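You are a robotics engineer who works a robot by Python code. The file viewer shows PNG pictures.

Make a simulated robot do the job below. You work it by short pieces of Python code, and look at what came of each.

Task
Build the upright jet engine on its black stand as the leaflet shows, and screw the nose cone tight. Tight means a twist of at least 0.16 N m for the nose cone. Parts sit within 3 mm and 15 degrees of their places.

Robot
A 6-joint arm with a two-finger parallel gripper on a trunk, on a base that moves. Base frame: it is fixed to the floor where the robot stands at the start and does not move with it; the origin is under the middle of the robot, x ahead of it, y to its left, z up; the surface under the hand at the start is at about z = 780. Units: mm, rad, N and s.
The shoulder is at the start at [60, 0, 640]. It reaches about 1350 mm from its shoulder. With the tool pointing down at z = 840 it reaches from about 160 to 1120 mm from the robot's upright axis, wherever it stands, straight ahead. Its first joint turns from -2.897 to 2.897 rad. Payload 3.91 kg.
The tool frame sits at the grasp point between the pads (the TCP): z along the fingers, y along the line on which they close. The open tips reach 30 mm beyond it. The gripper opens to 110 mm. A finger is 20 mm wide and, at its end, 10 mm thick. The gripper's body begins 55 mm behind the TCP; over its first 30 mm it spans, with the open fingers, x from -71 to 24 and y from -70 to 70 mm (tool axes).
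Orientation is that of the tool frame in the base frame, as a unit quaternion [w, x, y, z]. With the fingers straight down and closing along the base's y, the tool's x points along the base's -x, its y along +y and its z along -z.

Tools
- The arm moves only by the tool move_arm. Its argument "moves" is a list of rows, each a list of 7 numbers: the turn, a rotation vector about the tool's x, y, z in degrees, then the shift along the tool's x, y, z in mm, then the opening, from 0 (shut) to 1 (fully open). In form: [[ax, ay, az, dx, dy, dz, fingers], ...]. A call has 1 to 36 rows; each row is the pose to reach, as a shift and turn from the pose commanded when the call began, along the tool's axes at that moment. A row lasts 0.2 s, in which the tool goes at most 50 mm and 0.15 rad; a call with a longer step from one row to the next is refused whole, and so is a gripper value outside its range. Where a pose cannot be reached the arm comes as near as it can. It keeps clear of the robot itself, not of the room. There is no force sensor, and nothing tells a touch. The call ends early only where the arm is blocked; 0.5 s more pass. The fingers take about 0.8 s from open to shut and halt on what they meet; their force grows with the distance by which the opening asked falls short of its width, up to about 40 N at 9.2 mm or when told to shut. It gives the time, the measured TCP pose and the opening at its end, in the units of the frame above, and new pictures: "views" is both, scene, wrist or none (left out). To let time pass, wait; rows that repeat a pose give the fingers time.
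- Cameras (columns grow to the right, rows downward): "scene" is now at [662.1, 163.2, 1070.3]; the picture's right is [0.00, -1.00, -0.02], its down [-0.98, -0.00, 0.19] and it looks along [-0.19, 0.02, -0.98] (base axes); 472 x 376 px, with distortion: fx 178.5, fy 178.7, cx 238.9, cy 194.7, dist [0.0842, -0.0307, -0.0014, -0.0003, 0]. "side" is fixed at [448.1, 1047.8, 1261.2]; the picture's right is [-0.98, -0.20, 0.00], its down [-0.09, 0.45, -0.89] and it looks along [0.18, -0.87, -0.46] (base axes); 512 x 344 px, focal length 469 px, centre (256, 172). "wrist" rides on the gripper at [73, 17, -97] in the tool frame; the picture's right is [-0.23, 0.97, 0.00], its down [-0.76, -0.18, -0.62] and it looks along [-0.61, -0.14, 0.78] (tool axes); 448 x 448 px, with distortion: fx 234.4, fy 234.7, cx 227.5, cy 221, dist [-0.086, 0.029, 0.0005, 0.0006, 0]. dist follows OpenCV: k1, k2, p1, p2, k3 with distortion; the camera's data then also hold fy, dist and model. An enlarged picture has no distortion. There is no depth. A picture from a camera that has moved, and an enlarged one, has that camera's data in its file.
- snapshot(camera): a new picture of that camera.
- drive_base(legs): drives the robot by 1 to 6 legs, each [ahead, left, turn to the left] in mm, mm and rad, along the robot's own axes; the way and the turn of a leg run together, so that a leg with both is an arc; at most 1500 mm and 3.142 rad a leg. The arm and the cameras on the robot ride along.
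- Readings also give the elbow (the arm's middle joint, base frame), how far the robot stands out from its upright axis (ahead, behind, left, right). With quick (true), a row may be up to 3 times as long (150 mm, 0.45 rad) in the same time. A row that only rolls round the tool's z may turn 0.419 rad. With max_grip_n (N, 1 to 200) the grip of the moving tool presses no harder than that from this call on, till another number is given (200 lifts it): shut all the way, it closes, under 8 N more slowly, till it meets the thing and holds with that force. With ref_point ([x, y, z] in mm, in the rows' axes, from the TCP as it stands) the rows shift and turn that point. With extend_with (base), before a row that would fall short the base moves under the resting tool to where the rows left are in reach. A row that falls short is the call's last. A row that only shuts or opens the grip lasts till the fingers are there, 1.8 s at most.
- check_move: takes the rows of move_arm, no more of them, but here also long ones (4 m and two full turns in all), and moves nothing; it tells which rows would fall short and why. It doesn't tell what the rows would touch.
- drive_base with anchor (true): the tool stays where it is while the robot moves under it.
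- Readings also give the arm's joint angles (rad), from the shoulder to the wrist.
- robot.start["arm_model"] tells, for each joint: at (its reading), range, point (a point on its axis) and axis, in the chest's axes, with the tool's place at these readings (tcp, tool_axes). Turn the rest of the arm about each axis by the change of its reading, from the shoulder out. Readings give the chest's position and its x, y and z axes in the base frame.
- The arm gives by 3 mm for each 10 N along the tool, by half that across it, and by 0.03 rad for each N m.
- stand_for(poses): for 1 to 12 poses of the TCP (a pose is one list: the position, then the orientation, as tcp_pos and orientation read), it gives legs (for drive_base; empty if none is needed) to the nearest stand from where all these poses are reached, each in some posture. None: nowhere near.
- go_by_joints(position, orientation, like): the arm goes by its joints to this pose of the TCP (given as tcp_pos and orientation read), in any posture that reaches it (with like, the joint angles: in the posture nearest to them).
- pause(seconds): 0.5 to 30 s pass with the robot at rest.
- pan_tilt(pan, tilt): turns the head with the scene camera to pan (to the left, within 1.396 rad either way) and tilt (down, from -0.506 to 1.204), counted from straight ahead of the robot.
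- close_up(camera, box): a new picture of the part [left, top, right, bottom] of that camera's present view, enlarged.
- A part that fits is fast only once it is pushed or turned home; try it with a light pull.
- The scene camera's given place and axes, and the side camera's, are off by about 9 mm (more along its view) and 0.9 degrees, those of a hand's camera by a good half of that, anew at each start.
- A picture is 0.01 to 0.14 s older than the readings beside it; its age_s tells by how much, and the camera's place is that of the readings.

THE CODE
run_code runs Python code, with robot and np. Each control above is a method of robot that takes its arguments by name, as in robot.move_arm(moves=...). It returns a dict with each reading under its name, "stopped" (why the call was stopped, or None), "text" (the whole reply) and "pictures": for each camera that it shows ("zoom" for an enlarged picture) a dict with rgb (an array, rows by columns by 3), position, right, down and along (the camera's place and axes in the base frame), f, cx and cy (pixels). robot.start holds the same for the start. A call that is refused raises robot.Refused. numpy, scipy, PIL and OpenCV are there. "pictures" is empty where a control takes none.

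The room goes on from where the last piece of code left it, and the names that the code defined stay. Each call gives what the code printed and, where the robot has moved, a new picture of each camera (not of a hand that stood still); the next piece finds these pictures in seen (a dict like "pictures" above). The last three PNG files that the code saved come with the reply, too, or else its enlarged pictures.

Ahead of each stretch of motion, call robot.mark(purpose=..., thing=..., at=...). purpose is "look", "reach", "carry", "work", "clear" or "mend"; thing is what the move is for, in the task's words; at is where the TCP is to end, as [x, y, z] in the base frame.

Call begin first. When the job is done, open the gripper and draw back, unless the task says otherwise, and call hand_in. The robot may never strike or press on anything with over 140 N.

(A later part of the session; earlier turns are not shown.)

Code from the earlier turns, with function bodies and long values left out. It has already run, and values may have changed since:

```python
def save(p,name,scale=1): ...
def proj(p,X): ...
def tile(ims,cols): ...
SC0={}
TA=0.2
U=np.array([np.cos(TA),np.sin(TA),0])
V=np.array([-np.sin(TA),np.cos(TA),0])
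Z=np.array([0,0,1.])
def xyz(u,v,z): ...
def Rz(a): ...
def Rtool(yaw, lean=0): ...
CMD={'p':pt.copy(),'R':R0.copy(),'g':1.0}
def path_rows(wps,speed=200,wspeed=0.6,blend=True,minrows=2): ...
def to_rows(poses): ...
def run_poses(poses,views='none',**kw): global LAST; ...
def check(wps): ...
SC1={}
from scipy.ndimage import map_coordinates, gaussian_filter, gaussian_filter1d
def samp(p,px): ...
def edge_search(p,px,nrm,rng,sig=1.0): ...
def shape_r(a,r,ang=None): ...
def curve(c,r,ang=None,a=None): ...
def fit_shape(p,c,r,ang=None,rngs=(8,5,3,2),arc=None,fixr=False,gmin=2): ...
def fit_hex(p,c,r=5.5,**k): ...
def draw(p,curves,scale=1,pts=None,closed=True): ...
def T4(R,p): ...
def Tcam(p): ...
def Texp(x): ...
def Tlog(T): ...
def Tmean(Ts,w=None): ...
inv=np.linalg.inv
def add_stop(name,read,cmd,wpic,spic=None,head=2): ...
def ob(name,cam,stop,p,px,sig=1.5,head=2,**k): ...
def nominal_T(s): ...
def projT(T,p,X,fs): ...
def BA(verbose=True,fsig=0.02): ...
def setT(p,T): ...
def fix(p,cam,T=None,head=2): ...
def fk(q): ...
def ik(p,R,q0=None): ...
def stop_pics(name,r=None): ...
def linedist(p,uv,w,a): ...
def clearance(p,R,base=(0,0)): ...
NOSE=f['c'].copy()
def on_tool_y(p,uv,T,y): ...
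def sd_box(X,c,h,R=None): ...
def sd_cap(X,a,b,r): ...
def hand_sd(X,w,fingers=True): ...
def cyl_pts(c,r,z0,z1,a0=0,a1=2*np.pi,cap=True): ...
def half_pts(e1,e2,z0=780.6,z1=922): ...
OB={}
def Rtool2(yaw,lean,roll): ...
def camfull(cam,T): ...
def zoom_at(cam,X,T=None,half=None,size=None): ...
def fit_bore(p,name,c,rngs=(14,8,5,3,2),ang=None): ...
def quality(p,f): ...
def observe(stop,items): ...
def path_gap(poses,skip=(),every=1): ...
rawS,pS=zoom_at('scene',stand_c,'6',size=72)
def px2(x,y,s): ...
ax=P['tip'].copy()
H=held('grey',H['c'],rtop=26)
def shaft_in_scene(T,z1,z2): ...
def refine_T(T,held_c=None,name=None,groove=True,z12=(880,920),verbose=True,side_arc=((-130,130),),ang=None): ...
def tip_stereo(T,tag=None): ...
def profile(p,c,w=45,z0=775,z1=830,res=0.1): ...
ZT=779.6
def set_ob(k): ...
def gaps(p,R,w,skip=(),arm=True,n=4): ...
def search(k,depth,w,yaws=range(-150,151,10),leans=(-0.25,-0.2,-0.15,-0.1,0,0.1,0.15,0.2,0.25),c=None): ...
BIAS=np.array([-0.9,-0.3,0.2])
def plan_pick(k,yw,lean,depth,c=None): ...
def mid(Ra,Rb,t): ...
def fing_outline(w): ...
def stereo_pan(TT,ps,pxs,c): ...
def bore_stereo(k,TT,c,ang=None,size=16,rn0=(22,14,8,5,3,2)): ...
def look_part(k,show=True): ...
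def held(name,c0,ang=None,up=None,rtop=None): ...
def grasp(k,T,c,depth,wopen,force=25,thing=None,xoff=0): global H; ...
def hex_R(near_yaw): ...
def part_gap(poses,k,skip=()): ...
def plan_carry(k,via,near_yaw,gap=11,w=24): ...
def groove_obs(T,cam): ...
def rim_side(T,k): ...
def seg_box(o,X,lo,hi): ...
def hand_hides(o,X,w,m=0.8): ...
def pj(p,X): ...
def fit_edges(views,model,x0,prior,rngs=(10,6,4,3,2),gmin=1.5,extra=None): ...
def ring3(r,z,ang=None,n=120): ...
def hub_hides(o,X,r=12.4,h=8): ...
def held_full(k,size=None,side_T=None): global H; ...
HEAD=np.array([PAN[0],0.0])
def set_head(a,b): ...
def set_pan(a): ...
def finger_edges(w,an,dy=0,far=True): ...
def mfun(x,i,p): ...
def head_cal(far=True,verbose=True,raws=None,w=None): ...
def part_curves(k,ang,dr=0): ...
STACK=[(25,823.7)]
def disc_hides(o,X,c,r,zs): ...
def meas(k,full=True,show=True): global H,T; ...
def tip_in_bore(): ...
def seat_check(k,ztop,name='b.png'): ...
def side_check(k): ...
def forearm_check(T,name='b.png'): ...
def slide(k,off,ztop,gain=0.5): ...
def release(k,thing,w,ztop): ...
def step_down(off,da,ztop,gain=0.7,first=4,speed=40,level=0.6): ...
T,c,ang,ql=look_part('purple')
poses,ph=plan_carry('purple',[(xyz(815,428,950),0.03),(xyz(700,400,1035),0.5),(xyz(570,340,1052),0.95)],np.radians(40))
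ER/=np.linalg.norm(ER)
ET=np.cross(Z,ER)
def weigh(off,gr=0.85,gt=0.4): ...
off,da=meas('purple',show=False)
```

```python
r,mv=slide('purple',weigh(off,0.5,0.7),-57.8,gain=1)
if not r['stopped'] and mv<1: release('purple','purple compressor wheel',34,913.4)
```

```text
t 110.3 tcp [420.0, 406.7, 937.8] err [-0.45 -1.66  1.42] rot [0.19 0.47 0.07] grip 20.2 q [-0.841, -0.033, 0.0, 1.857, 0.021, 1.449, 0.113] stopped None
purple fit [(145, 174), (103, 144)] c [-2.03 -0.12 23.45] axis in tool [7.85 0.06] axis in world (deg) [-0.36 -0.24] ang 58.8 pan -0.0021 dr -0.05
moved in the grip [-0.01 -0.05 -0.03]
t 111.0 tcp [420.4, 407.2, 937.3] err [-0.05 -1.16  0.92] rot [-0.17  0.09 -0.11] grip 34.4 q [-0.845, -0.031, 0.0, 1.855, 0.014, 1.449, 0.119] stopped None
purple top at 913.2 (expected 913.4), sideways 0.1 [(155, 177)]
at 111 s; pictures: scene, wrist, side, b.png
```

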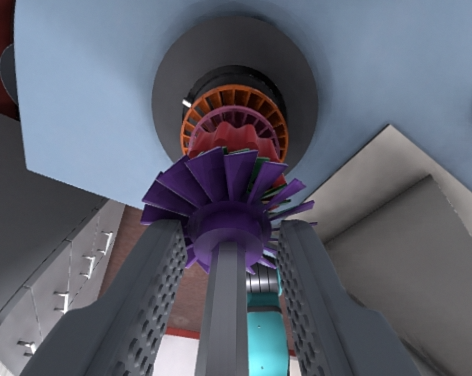

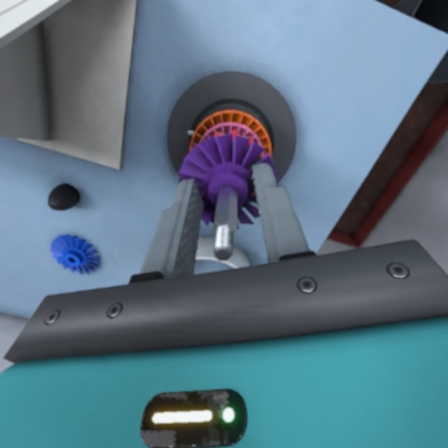

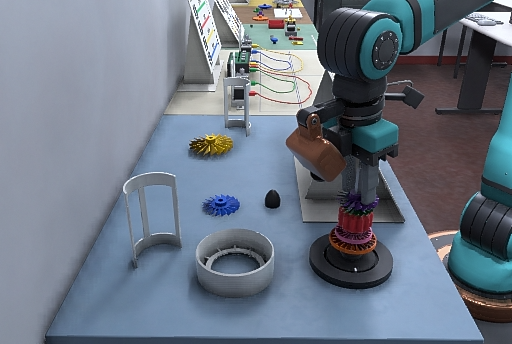

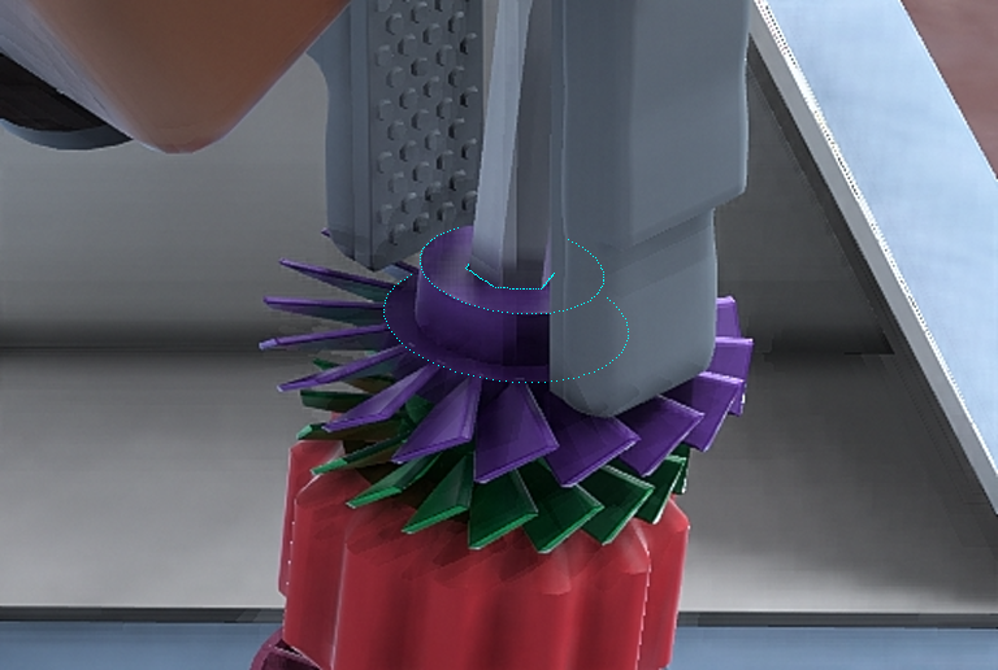

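```python
OB['stack']=np.vstack([cyl_pts(ax,37.5,793,838),cyl_pts(ax,32,838,905.3),cyl_pts(ax,12,905,913.3)])
side_check('blue')
pg,Rg=plan_pick('blue',12.4,0,6);Ra=CMD['R'];g=40/110
wps=[(CMD['p']+Z*72+U*7+V*4,Ra,0.36,150),(xyz(625,270,1015),mid(Ra,Rg,0.6),g),(xyz(708,150,910),Rg,g),(pg+Z*45-BIAS,Rg,g,130),(pg+Z*18-BIAS,Rg,g,60)]
poses=path_rows(wps,220,0.68);pgap=path_gap(poses);print(len(poses),pgap,gaps(pg,Rg,40,skip=('blue',)))
assert min(v[0] for k,v in pgap if not k.startswith('stack'))>9
robot.mark(purpose='reach',thing='blue compressor wheel',at=pg.tolist())
r=run_poses(poses)
head_cal()
T,c,ang,ql=look_part('blue')
```

```text
blue side check: moved [ 0.01 -0.02  0.  ] q 0.97 23.469816677937096
16 [('stack/finger', (5.4, 0)), ('shaft/finger', (9.9, 2)), ('blue/finger', (14.3, 15)), ('shaft/body', (27.5, 0)), ('leaflet/forearm', (35.1, 15))] {'leaflet/forearm': 24.6, 'A/head': 62.4, 'nose/finger': 76.1, 'A/body': 78.3}
t 114.5 tcp [673.3, 279.4, 835.3] err [-2.33  0.79 -0.08] rot [-0.38  0.16  0.1 ] grip 39.4 q [-0.428, 0.176, 0.0, 1.798, -0.005, 1.166, 0.026] stopped None
head pan -0.0008 tilt 0.0007 dy 0.21 [(38, 40), (40, 40)]
blue q [1.0, 1.0] r [5.26, 5.25] ang [23.2, 23.2] pan -0.0006
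  seen - model [-0.09  0.59  0.15] in tool [-0.64 -0.2  41.15]
at 115 s; pictures: scene, wrist, side, a.png
```

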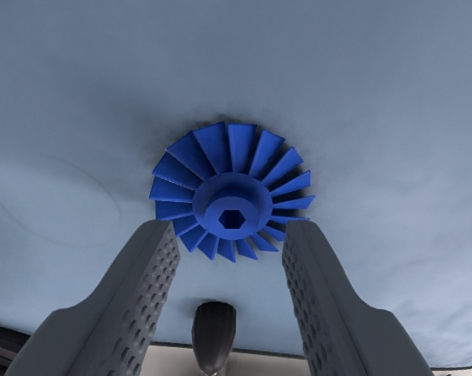

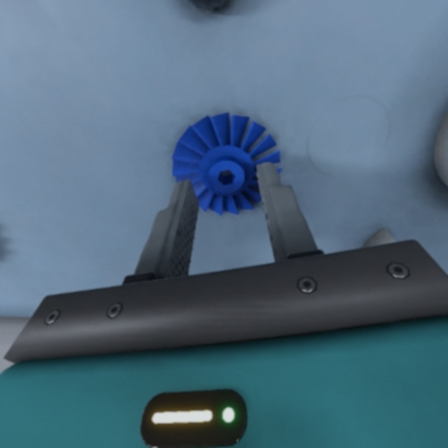

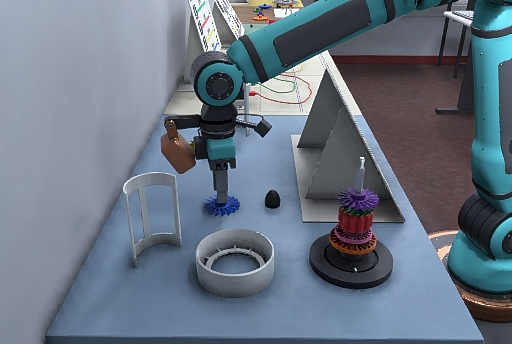

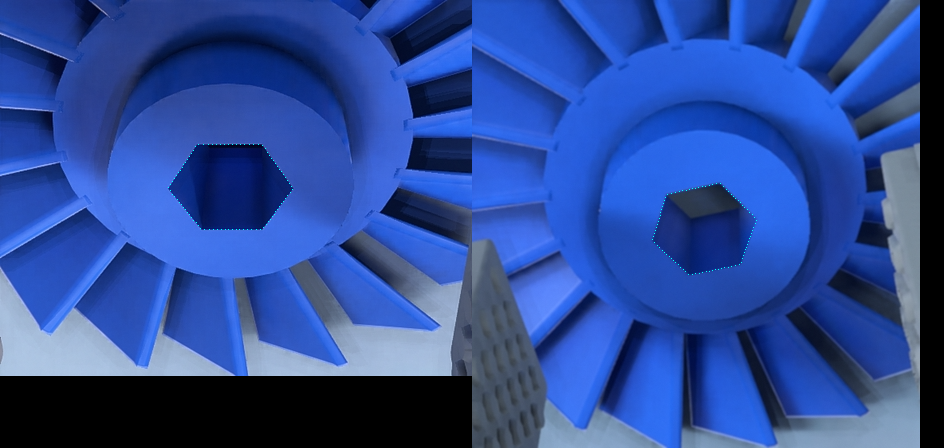

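```python
NOSE_S=zoom_at('scene',NOSE+Z*17,T,size=22)[1];save(NOSE_S,'c.png',2)
pg=grasp('blue',T,c,6.0,34,thing='blue compressor wheel')
head_cal(far=False);held_full('blue')
assert 19<LAST['grip_width']<25 and H['q']>0.8
ESTAND=np.array([-1.0,-1.2,0.4])
poses,ph=plan_carry('blue',[(xyz(680,190,985),0.3),(xyz(580,295,1052),0.9)],np.radians(40))
robot.mark(purpose='carry',thing='blue compressor wheel',at=(ph-Z*69).tolist())
r=run_poses(poses)
head_cal(far=False)
off,da=meas('blue');print(off@ER,off@ET)
```

```text
t 116.8 tcp [674.2, 277.7, 818.0] err [-2.09 -0.97 -0.23] rot [0.  0.  0.1] grip 20.0 q [-0.426, 0.185, 0.0, 1.819, 0.0, 1.134, 0.021] stopped None
blue q [1.0, 0.99] r [5.26, 5.26] ang [0.1, 60.0] pan -0.0004
  in tool [-0.16 -0.1  24.04]
head pan -0.0004 tilt 0.0008 dy -0.00 [(20, 20), (19, 20)]
blue fit [(225, 229), (232, 237), (202, 206), (227, 233)] c [-0.15 -0.09 24.01] axis in tool [ 0.14 -0.28] axis in world (deg) [-0.02 -0.32] ang -0.0 pan -0.0005 dr -0.11
17 [('shaft/finger', (19.2, 16)), ('leaflet/forearm', (28.9, 0)), ('leaflet/body', (56.1, 16)), ('A/head', (58.1, 3)), ('leaflet/wcam', (61.1, 6))] [('shaft', (11.0, 16)), ('nose', (50.2, 2)), ('stack', (68.9, 16)), ('leaflet', (74.6, 11))]
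t 120.7 tcp [416.8, 408.2, 1020.0] err [-2.12  0.53 -0.22] rot [-0.11 -0.04 -0.18] grip 20.0 q [-0.853, -0.094, 0.0, 1.763, -0.002, 1.47, 0.154] stopped None
head pan -0.0005 tilt 0.0011 dy 0.00 [(20, 20), (17, 18)]
blue q [1.0, 0.89] r [5.27, 5.26] ang [0.2, 0.1] pan -0.0024
  in tool [-0.15 -0.09 24.03]
blue fit [(223, 229), (216, 226), (202, 204), (222, 226)] c [-0.16 -0.09 24.02] axis in tool [ 0.12 -0.31] axis in world (deg) [ 0.11 -0.31] ang -0.0 pan -0.0025 dr -0.11
   [(29, 63), (127, 127), (103, 113)] head [-2.45  1.13] true-cmd [-0.92 -0.57  0.23] [-0.04 -0.02 -0.16] vs readings [ 0.61 -0.83  0.64]
   bore top - tip [ 0.09  0.61 24.82] hex error -0.2 deg tilt [ 0.09 -0.27]
0.5219283258016288 0.3367075507090943
at 121 s; pictures: scene, wrist, side, c.png, a.png
```

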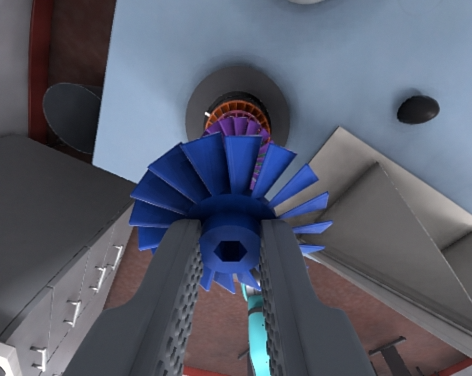

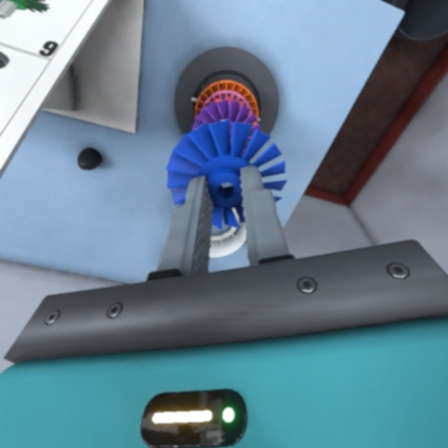

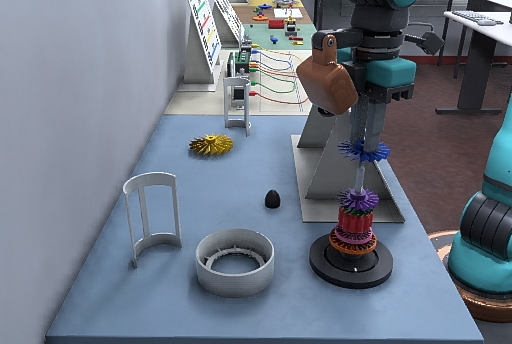

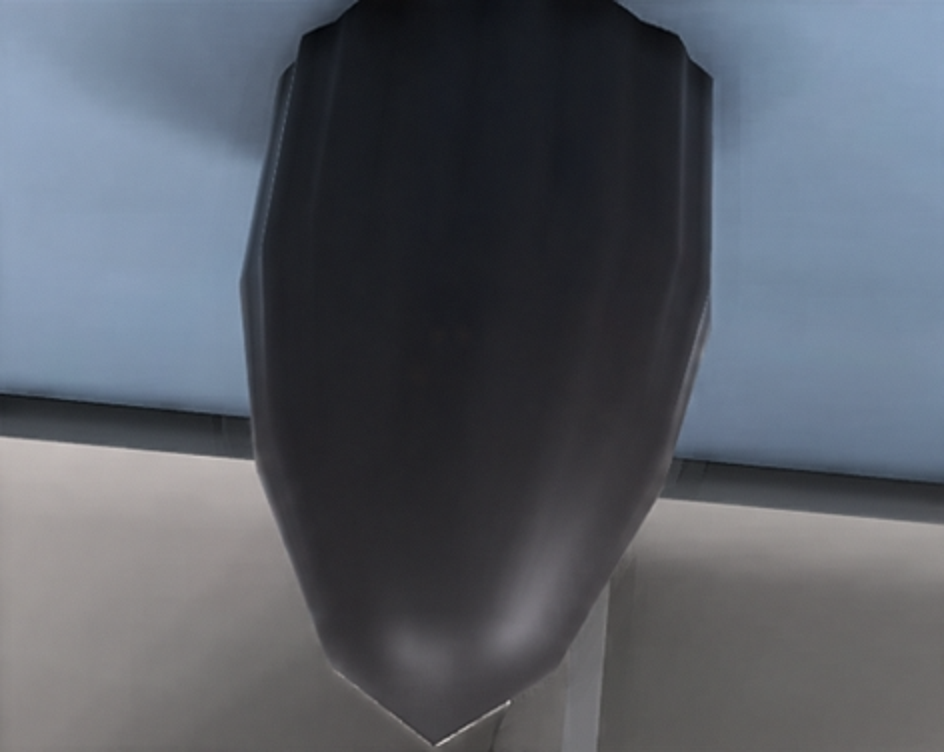

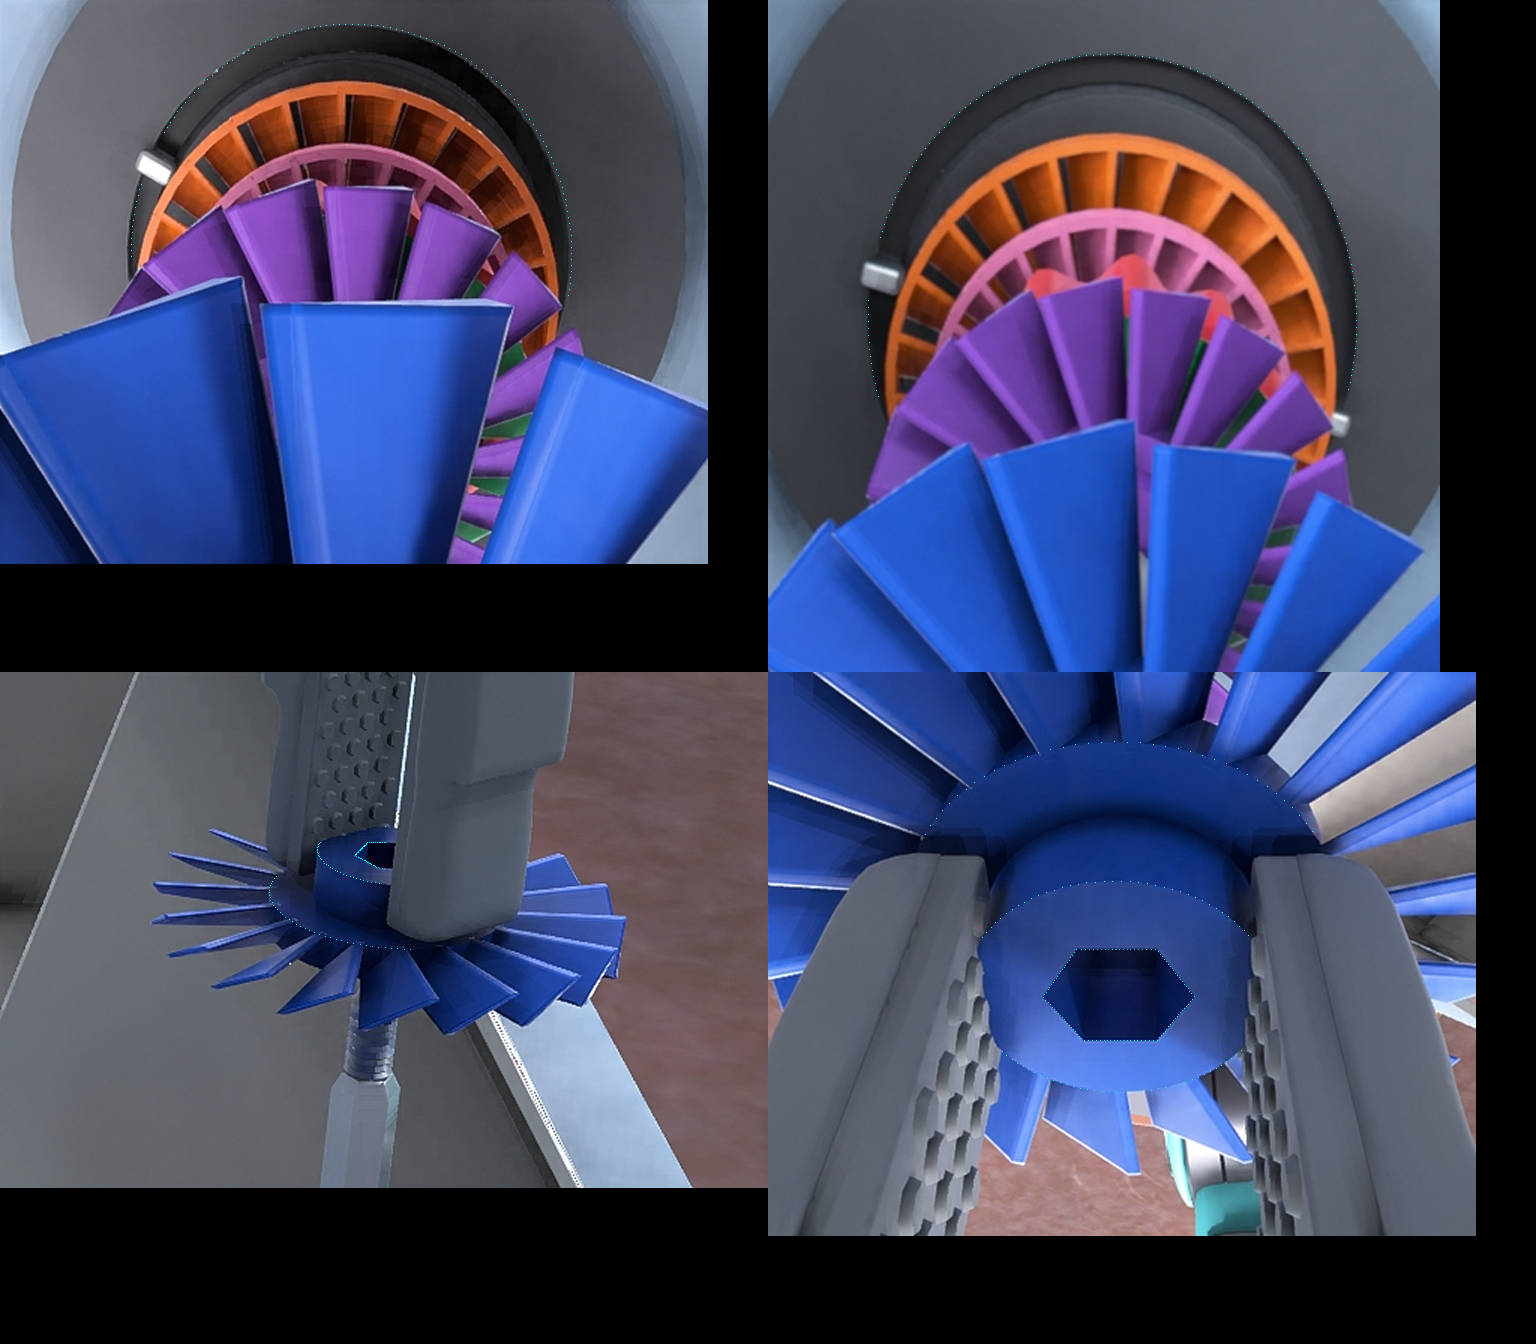

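```python
r=step_down(weigh(off,0.6,0.0),da,0.5,gain=1)
off,da=meas('blue',show=False);save(H['ims'][2],'a.png');print(off@ER,off@ET)
```

```text
t 122.4 tcp [417.2, 406.7, 996.5] err [-1.51 -0.73  0.6 ] rot [-0.11 -0.04 -0.18] grip 20.0 q [-0.852, -0.094, 0.0, 1.806, -0.002, 1.428, 0.152] stopped None
blue q [1.0, 0.94] r [5.29, 5.24] ang [0.1, 59.8] pan -0.0054
  in tool [ 0.06  0.39 24.2 ]
blue fit [(222, 227), (221, 229), (200, 205), (218, 228)] c [-0.16 -0.09 24.02] axis in tool [ 0.07 -0.3 ] axis in world (deg) [ 0.14 -0.28] ang 60.0 pan -0.0024 dr -0.11
   [(29, 74), (126, 126), (95, 110)] head [-2.44  1.17] true-cmd [-1.29 -1.41  0.46] [-0.14 -0.04 -0.07] vs readings [ 0.24 -1.23  0.07]
   bore top - tip [-0.47 -0.5   0.74] hex error -0.1 deg tilt [ 0.1  -0.14]
-0.6849377315613199 0.026798311340352786
at 122 s; pictures: scene, wrist, side, a.png
```

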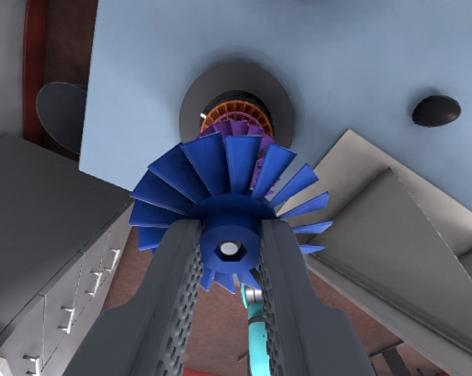

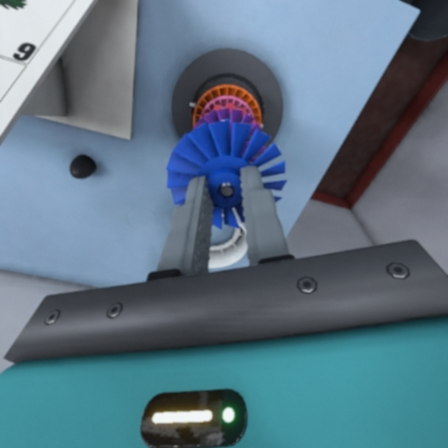

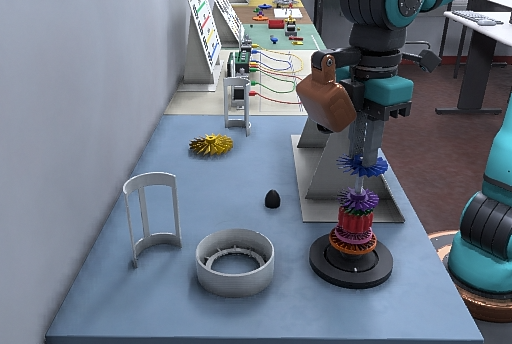

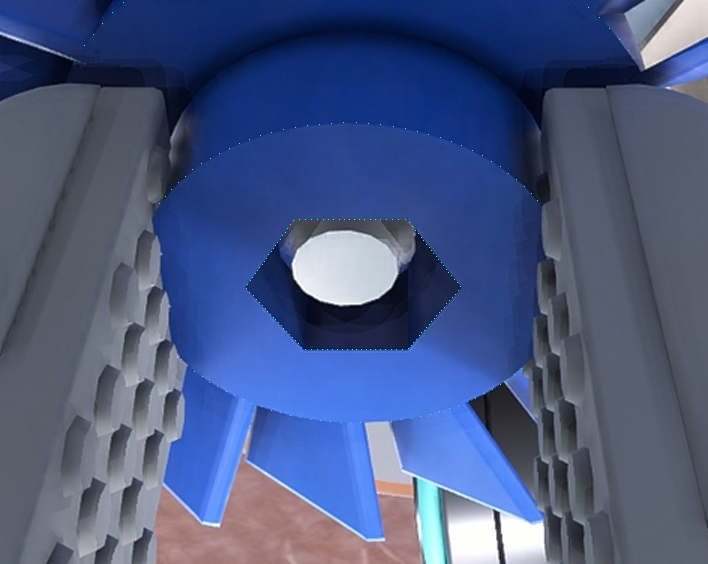

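```python
r,mv=slide('blue',weigh(off,0.7,0.0),-43.9,gain=1)
if not r['stopped'] and mv<1: release('blue','blue compressor wheel',34,927.3)
cA=np.array([731.2,457.6,0]);cB=np.array([734.2,-102.7,0])
ZA=[zoom_at('side',cA+Z*z,half=43)[1] for z in(905,795)];ZB=[zoom_at('side',cB+Z*z,half=43)[1] for z in(895,805)]
save(tile(ZA+ZB,2),'a.png',1.8)
```

```text
t 124.5 tcp [418.5, 407.5, 951.3] err [-0.53 -0.29  0.04] rot [ 0.    0.   -0.18] grip 20.0 q [-0.852, -0.086, 0.0, 1.88, -0.002, 1.346, 0.152] stopped None
blue fit [(147, 176), (120, 159), (122, 147), (123, 154)] c [-0.15 -0.13 24.01] axis in tool [ 0.2  -0.51] axis in world (deg) [ 0.17 -0.51] ang 59.9 pan -0.0021 dr -0.11
moved in the grip [ 0.01 -0.04 -0.01]
t 125.1 tcp [417.5, 406.4, 951.8] err [-1.53 -1.39  0.54] rot [ 0.    0.   -0.18] grip 34.2 q [-0.85, -0.086, 0.0, 1.88, -0.002, 1.346, 0.15] stopped None
blue top at 927.5 (expected 927.3), sideways 0.2 [(146, 160)]
at 125 s; pictures: scene, wrist, side, b.png, a.png
```

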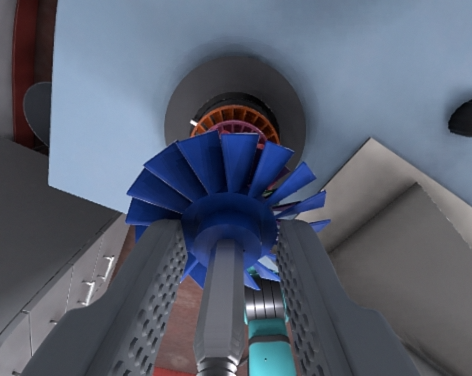

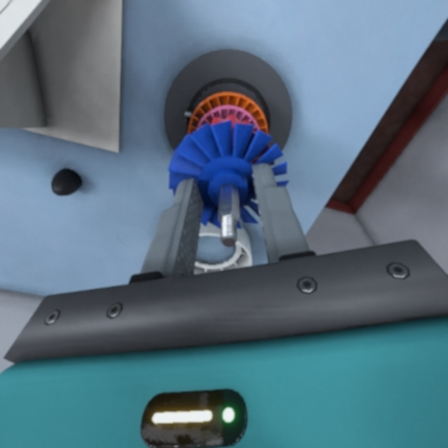

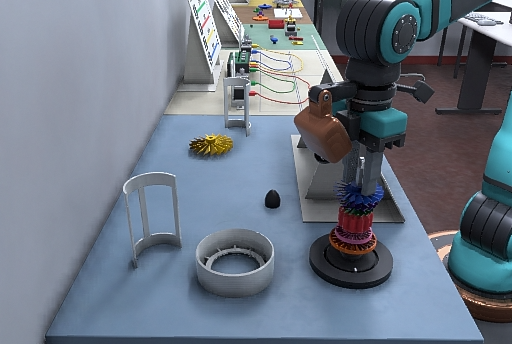

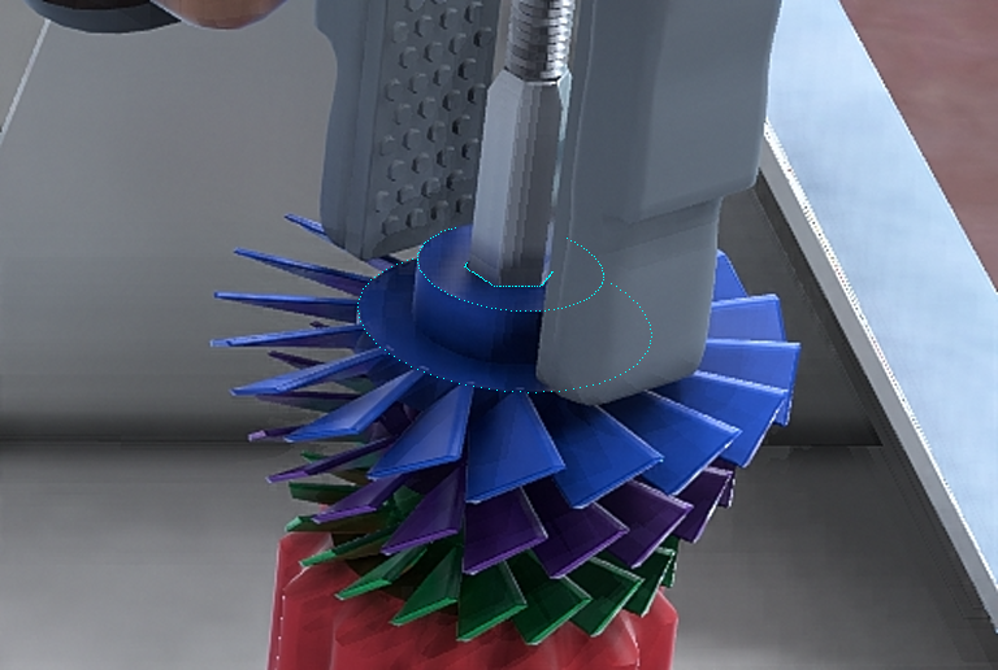

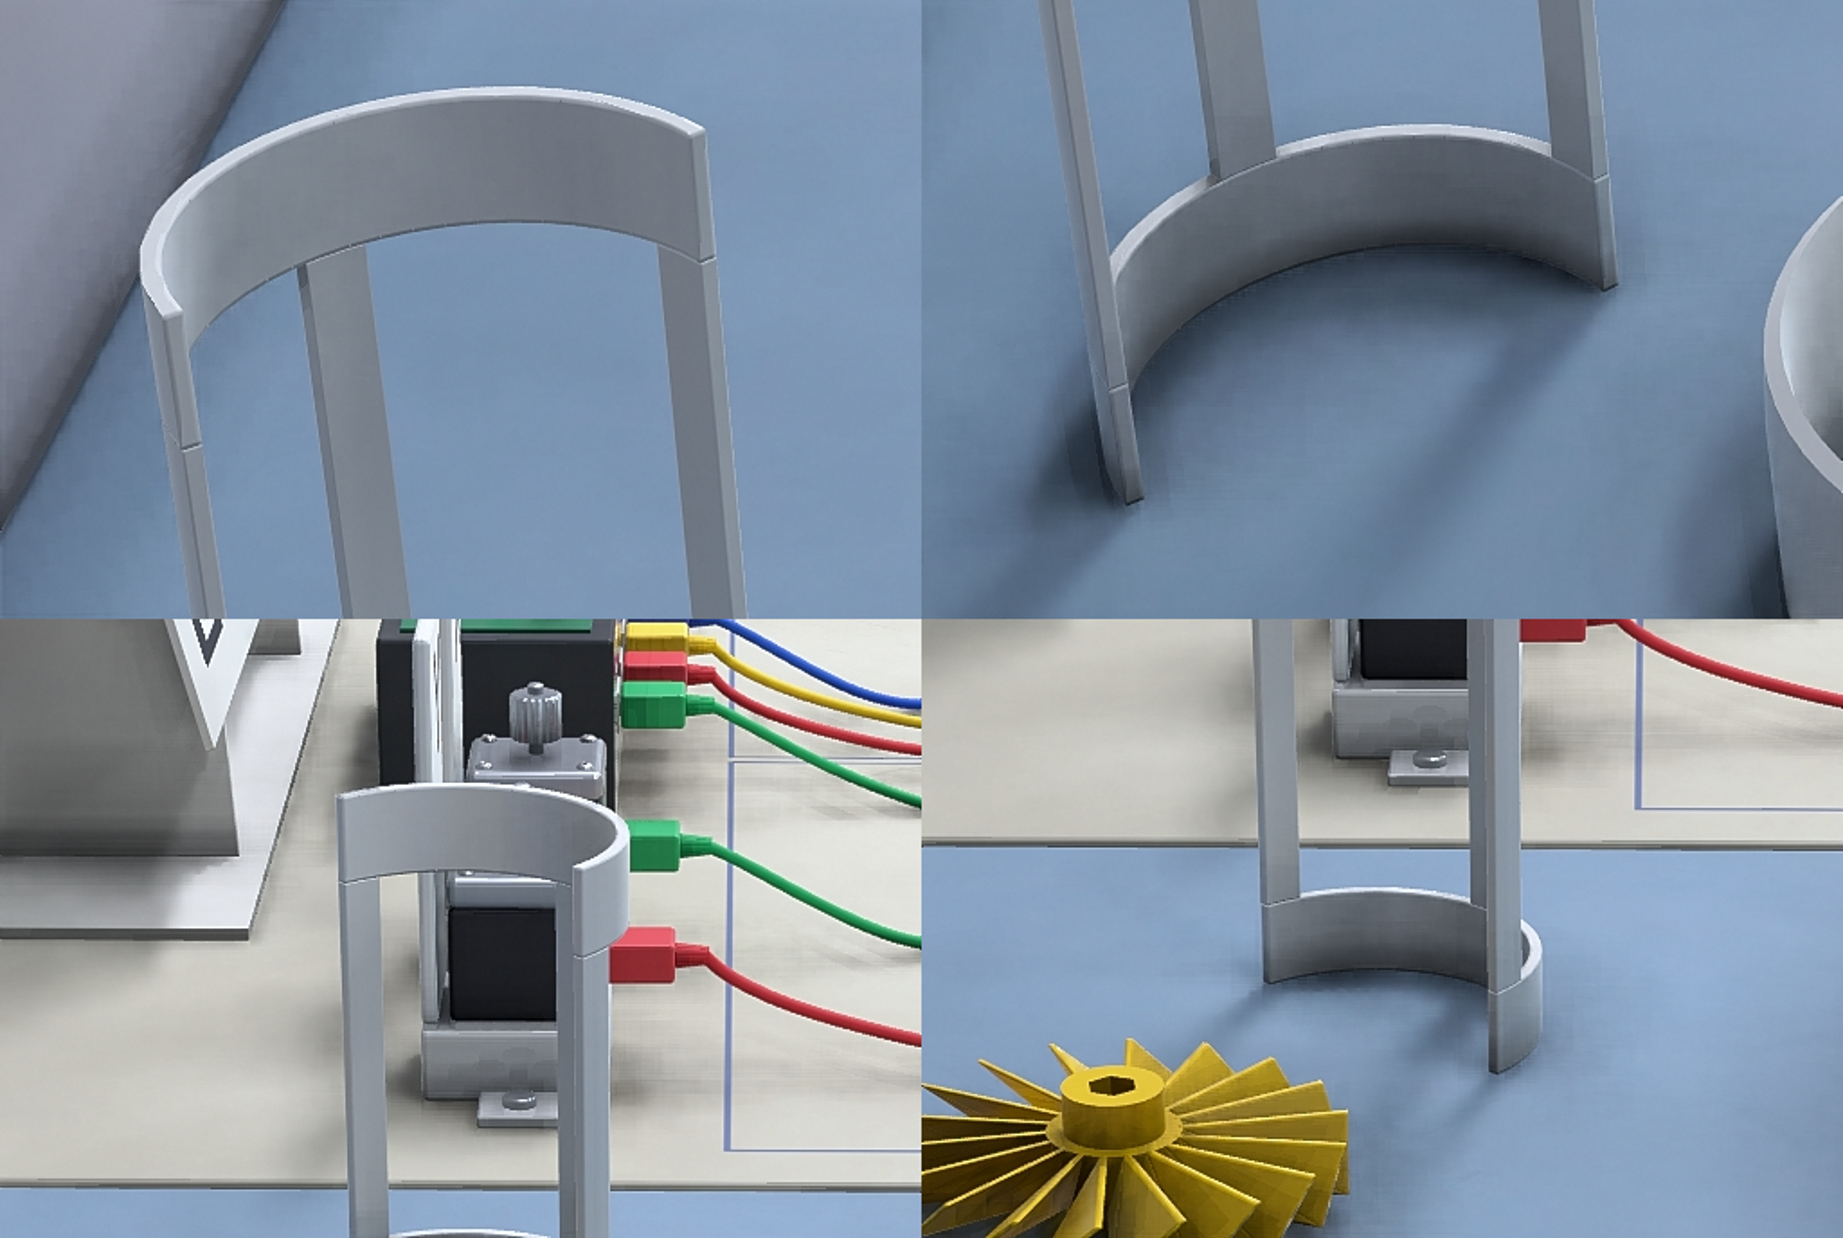

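```python
STACK+= [(32,905.3),(38,919.5)]
OB['stack']=np.vstack([cyl_pts(ax,37.5,793,838),cyl_pts(ax,38,838,919.5),cyl_pts(ax,12,919,927.5)])
keep=HEAD.copy();set_head(0,0)
# groove: grey level along a vertical line on the far wall and across the floor
p=fix(rawS,'scene','6');d=ax-p['position'];a0=np.arctan2(d[1],d[0])
for da_ in(-0.55,0.55):
    zz=np.arange(796,780,-0.05);prof=np.mean([samp(p,proj(p,np.c_[ax[0]+44.55*np.cos(a0+da_+e)+0*zz,ax[1]+44.55*np.sin(a0+da_+e)+0*zz,zz])).mean(1) for e in np.linspace(-.15,.15,15)],0)
    gg=gaussian_filter1d(prof,6,order=1);print('wall edges z',[(round(zz[i],1),round(float(gg[i]),2)) for i in range(1,len(zz)-1) if abs(gg[i])>abs(gg[i-1]) and abs(gg[i])>=abs(gg[i+1]) and abs(gg[i])>0.08])
rr=np.arange(36,47,0.02)
for zq in(793.7,):
    prof=np.mean([samp(p,proj(p,np.c_[ax[0]+rr*np.cos(a0+np.pi+e),ax[1]+rr*np.sin(a0+np.pi+e),zq+0*rr])).mean(1) for e in np.linspace(-.2,.2,15)],0)
    gg=gaussian_filter1d(prof,8,order=1);print('near side r',[(round(rr[i],1),round(float(gg[i]),2)) for i in range(1,len(rr)-1) if abs(gg[i])>abs(gg[i-1]) and abs(gg[i])>=abs(gg[i+1]) and abs(gg[i])>0.04])
set_head(*keep)
CS=dict(ri=41.0,ro=44.0,h=141.0,span=np.radians(86.5),band=24.0,bb=24.0)
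def case_curves(g):
    """part frame: origin on the axis at the top, +x to the apex; returns points, tangents and a tag for each"""
    L=[];ri,ro,h,s=g['ri'],g['ro'],g['h'],g['span']
    a=np.linspace(-s+0.03,s-0.03,70);cs=np.c_[np.cos(a),np.sin(a),0*a];tn=np.c_[-np.sin(a),np.cos(a),0*a]
    for r_,z,tag in[(ri,0,'ti'),(ro,0,'to'),(ri,-h,'bi'),(ro,-h,'bo')]: L.append((cs*r_+Z*z,tn,tag))
    m=(abs(a)>0.17)&(abs(a)<s-0.3)
    for r_,z,tag in[(ri,-g['band'],'wi'),(ro,-g['band'],'wo'),(ri,-h+g['bb'],'si'),(ro,-h+g['bb'],'so')]: L.append(((cs*r_+Z*z)[m],tn[m],tag))
    zs=np.linspace(-2,-h+2,50)
    for sg in(1,-1):
        for r_,tag in[(ri,'ei'),(ro,'eo')]: L.append((np.array([np.cos(s),sg*np.sin(s),0])*r_+zs[:,None]*Z,np.tile(Z,(50,1)),tag))
    return np.vstack([l[0] for l in L]),np.vstack([l[1] for l in L]),np.concatenate([[l[2]]*len(l[0]) for l in L])
def case_solid(Y,g,m=0.25):
    r_=np.hypot(Y[...,0],Y[...,1]);a=abs(np.arctan2(Y[...,1],Y[...,0]));z=Y[...,2]
    sh=(r_>g['ri']+m)&(r_<g['ro']-m)&(a<g['span']-m/42)&(z<-m)&(z>-g['h']+m)
    return sh&((z>-g['band']+m)|(z<-g['h']+g['bb']-m)|(a<0.125)|(a>g['span']-0.245))
def case_hides(o,X,g):
    d=o-X;L=np.linalg.norm(d,axis=1,keepdims=True);d/=L;t=np.r_[np.arange(0.5,12,0.4),np.arange(12,220,0.9)]
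    return (case_solid(X[:,None]+d[:,None]*t[None,:,None],g)&(t[None]<L)).any(1)
def case_vis(o,X,tag,g):
    v=~case_hides(o,X,g);n=X*[1,1,0];facing=((o-X)*n).sum(1)>0    # outer face turned to the camera
    v&=~(np.isin(tag,['ti','si'])&~facing&False)
    v&=~(np.isin(tag,['bi','wi'])&facing)&~(np.isin(tag,['bo','wo'])&~facing)
    return v
def gx(x): return dict(ri=41+x[0],ro=44+x[1],h=141+x[2],span=np.radians(86.5)+x[3],band=24+x[4],bb=24+x[5])
pA0=fix(SC0['caseA'],'scene','0',0);pB1=fix(SC1['caseB'],'scene','1',0)
for p_ in ZA+ZB+[pA0,pB1]: samp(p_,np.zeros((1,2)))
aA=TA+np.radians(-50.2);aB=TA+np.radians(-134.9)
VW=ZA+ZB+[pB1]
def mcase(x,i,p):
    g=gx(x);X,Tn,tag=case_curves(g);c,a,y=(cA,aA,x[6:9]) if i<2 else (cB,aB,x[9:12])
    Rr=Rz(a+y[2]);c=c+Rz(a)@[-2.5,0,0]+[y[0],y[1],ZT+g['h']];vis=None
    if p is not None: vis=case_vis((p['position']-c)@Rr,X,tag,g)
    return X@Rr.T+c,Tn@Rr.T,vis
x,info,ims=fit_edges([(lambda x,p=p:p) for p in VW],mcase,np.zeros(12),[1,1,3,.03,3,3,3,3,.05,3,3,.05],rngs=(9,6,4,3,2))
CS=gx(x);print({k:round(float(v),3) for k,v in CS.items()},info)
CA=(cA+Rz(aA)@[-2.5,0,0]+[x[6],x[7],ZT+CS['h']],aA+x[8]);CB=(cB+Rz(aB)@[-2.5,0,0]+[x[9],x[10],ZT+CS['h']],aB+x[11]);print(CA,CB)
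save(tile(ims,2),'a.png')
```

```text
wall edges z [(np.float64(795.7), 0.12), (np.float64(793.6), -2.08), (np.float64(791.0), 0.09), (np.float64(787.9), 0.64), (np.float64(784.1), 0.14), (np.float64(780.8), 0.29)]
wall edges z [(np.float64(795.5), 0.17), (np.float64(793.3), -1.56), (np.float64(787.7), 0.82), (np.float64(780.8), 0.14)]
near side r [(np.float64(39.3), -0.66), (np.float64(40.4), -0.5), (np.float64(41.2), 0.23), (np.float64(42.0), 0.24), (np.float64(44.2), -0.06), (np.float64(44.8), 1.1), (np.float64(45.4), -0.08)]
{'ri': 41.04, 'ro': 43.945, 'h': 140.637, 'span': 1.51, 'band': 22.054, 'bb': 21.959} [(242, 263), (181, 230), (286, 290), (246, 261), (486, 510)]
(array([730.03, 460.15, 920.24]), np.float64(-0.6688499165692653)) (array([737.38, -99.29, 920.24]), np.float64(-2.158945270156215))
at 125 s; pictures: a.png
```

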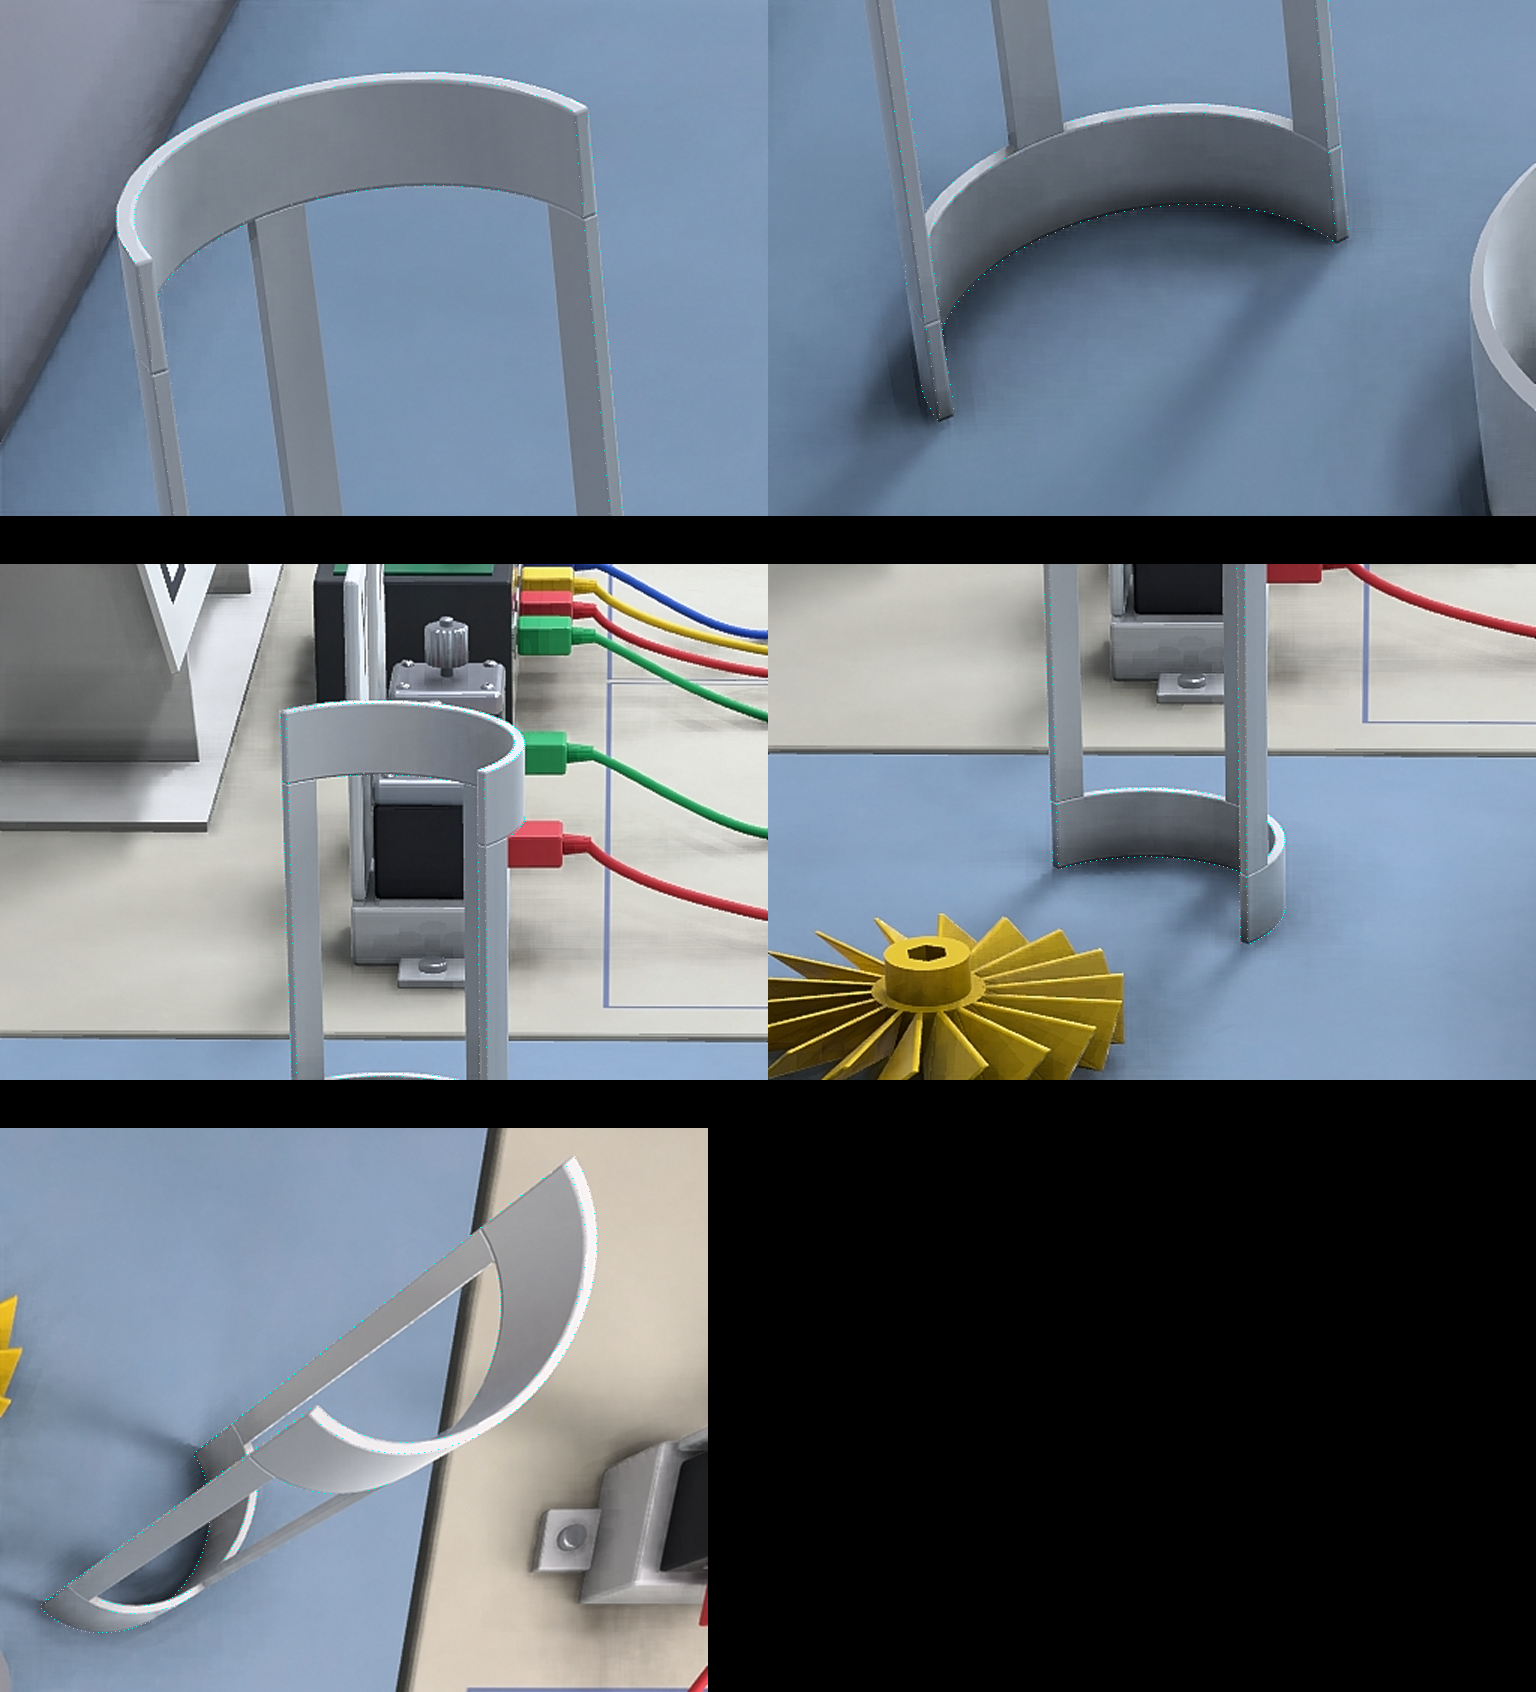

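```python
CS.update(ri=41.0,ro=44.0,h=140.8,band=22,bb=22)
def case_cloud(c,a):
    return cyl_pts(c,42.5,c[2]-CS['h'],c[2],a-CS['span'],a+CS['span'],False)
OB['A']=case_cloud(*CA);OB['B']=case_cloud(*CB)
RG=41.9;DEP=7.3
def case_grasp(C,phi,side):
    """side=+1: the outside of the wall faces the tool's +y"""
    a=C[1]+phi;p=C[0]+RG*np.array([np.cos(a),np.sin(a),0])+Z*(30-DEP);return p,Rtool(a-side*np.pi/2)
def fit_case_table(C,T,w):
    Tn=T
    pts=[C[0]+Rz(C[1])@[42*np.cos(b),42*np.sin(b),z] for b,z in[(PHI,-8),(0,-130)]]
    raws=[];cams=[]
    for cam,X,s in[('scene',pts[0],35),('wrist',pts[0],45),('scene',C[0]+Rz(C[1])@[20,0,-135],50),('wrist',C[0]+Rz(C[1])@[20,0,-135],50)]:
        raw,p=zoom_at(cam,X,T,size=s)
        if raw is not None: samp(p,np.zeros((1,2)));raws.append(p)
    X,Tg,tag=case_curves(CS);Ti=inv(T)
    def m(x,i,p):
        Rr=Rz(C[1]+x[3]);c=C[0]+x[:3];Xw=X@Rr.T+c;vis=None
        if p is not None: vis=case_vis((p['position']-c)@Rr,X,tag,CS)&~hand_hides((Ti@np.r_[p['position'],1])[:3],Xw@Ti[:3,:3].T+Ti[:3,3],w)
        return Xw,Tg@Rr.T,vis
    x,info,ims=fit_edges([(lambda x,p=p:p) for p in raws],m,np.zeros(4),[2,2,2,.03],rngs=(12,8,5,3,2))
    print('casing seen - model',x[:3],np.degrees(x[3]),info);save(tile(ims,2),'a.png');return C[0]+x[:3],C[1]+x[3]
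PHI=np.radians(28)
pg,Rg=case_grasp(CA,PHI,-1);Ra=CMD['R'];g=26/110
wps=[(CMD['p']+Z*60+U*3,Ra,0.34,150),(xyz(650,305,1025),mid(Ra,Rg,0.5),g),(pg+Z*55-BIAS-U*22,Rg,g),(pg+Z*20-BIAS,Rg,g,70)]
poses=path_rows(wps,220,0.68);pgap=path_gap(poses);print(len(poses),pgap,gaps(pg,Rg,26))
assert min(v[0] for k,v in pgap if not k.startswith('stack'))>9
robot.mark(purpose='reach',thing='first casing half',at=pg.tolist())
r=run_poses(poses)
head_cal();T,S,W=stop_pics('cA');CAs=fit_case_table(CA,T,26)
```

```text
15 [('stack/finger', (5.3, 0)), ('shaft/finger', (6.1, 2)), ('wall/body', (14.8, 14)), ('wall/head', (16.0, 14)), ('A/finger', (16.7, 14))] {'A/finger': 12.0, 'wall/body': 15.7, 'wall/head': 17.1, 'wall/wrist': 23.6}
Traceback (most recent call last):
  File "code76", line 28, in <module>
    assert min(v[0] for k,v in pgap if not k.startswith('stack'))>9
           ^^^^^^^^^^^^^^^^^^^^^^^^^^^^^^^^^^^^^^^^^^^^^^^^^^^^^^^^
AssertionError
at 125 s; pictures: none, as the robot has not moved
```

```python
wps=[(CMD['p']+Z*72+U*6+V*4,Ra,0.34,150),(xyz(650,320,1025),mid(Ra,Rg,0.5),g),(pg+Z*55-BIAS-U*22,Rg,g),(pg+Z*20-BIAS,Rg,g,70)]
poses=path_rows(wps,220,0.68);pgap=path_gap(poses);print(len(poses),pgap)
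assert min(v[0] for k,v in pgap if not k.startswith('stack'))>9
robot.mark(purpose='reach',thing='first casing half',at=pg.tolist())
r=run_poses(poses)
head_cal();T,S,W=stop_pics('cA');CAs=fit_case_table(CA,T,26)
```

```text
15 [('stack/finger', (5.2, 0)), ('shaft/finger', (11.2, 0)), ('wall/body', (14.8, 14)), ('wall/head', (16.0, 14)), ('A/finger', (16.7, 14))]
t 128.5 tcp [771.0, 453.0, 963.5] err [-1.15  0.06  0.76] rot [0.03 0.32 0.02] grip 26.0 q [-0.567, 0.431, 0.0, 1.199, 0.002, 1.511, -0.826] stopped None
head pan -0.0070 tilt 0.0004 dy 0.19 [(20, 34), (40, 40)]
casing seen - model [-0.33  0.44  0.26] -0.9774000007491447 [(155, 226), (137, 183), (122, 143), (115, 186)]
at 128 s; pictures: scene, wrist, side, a.png
```

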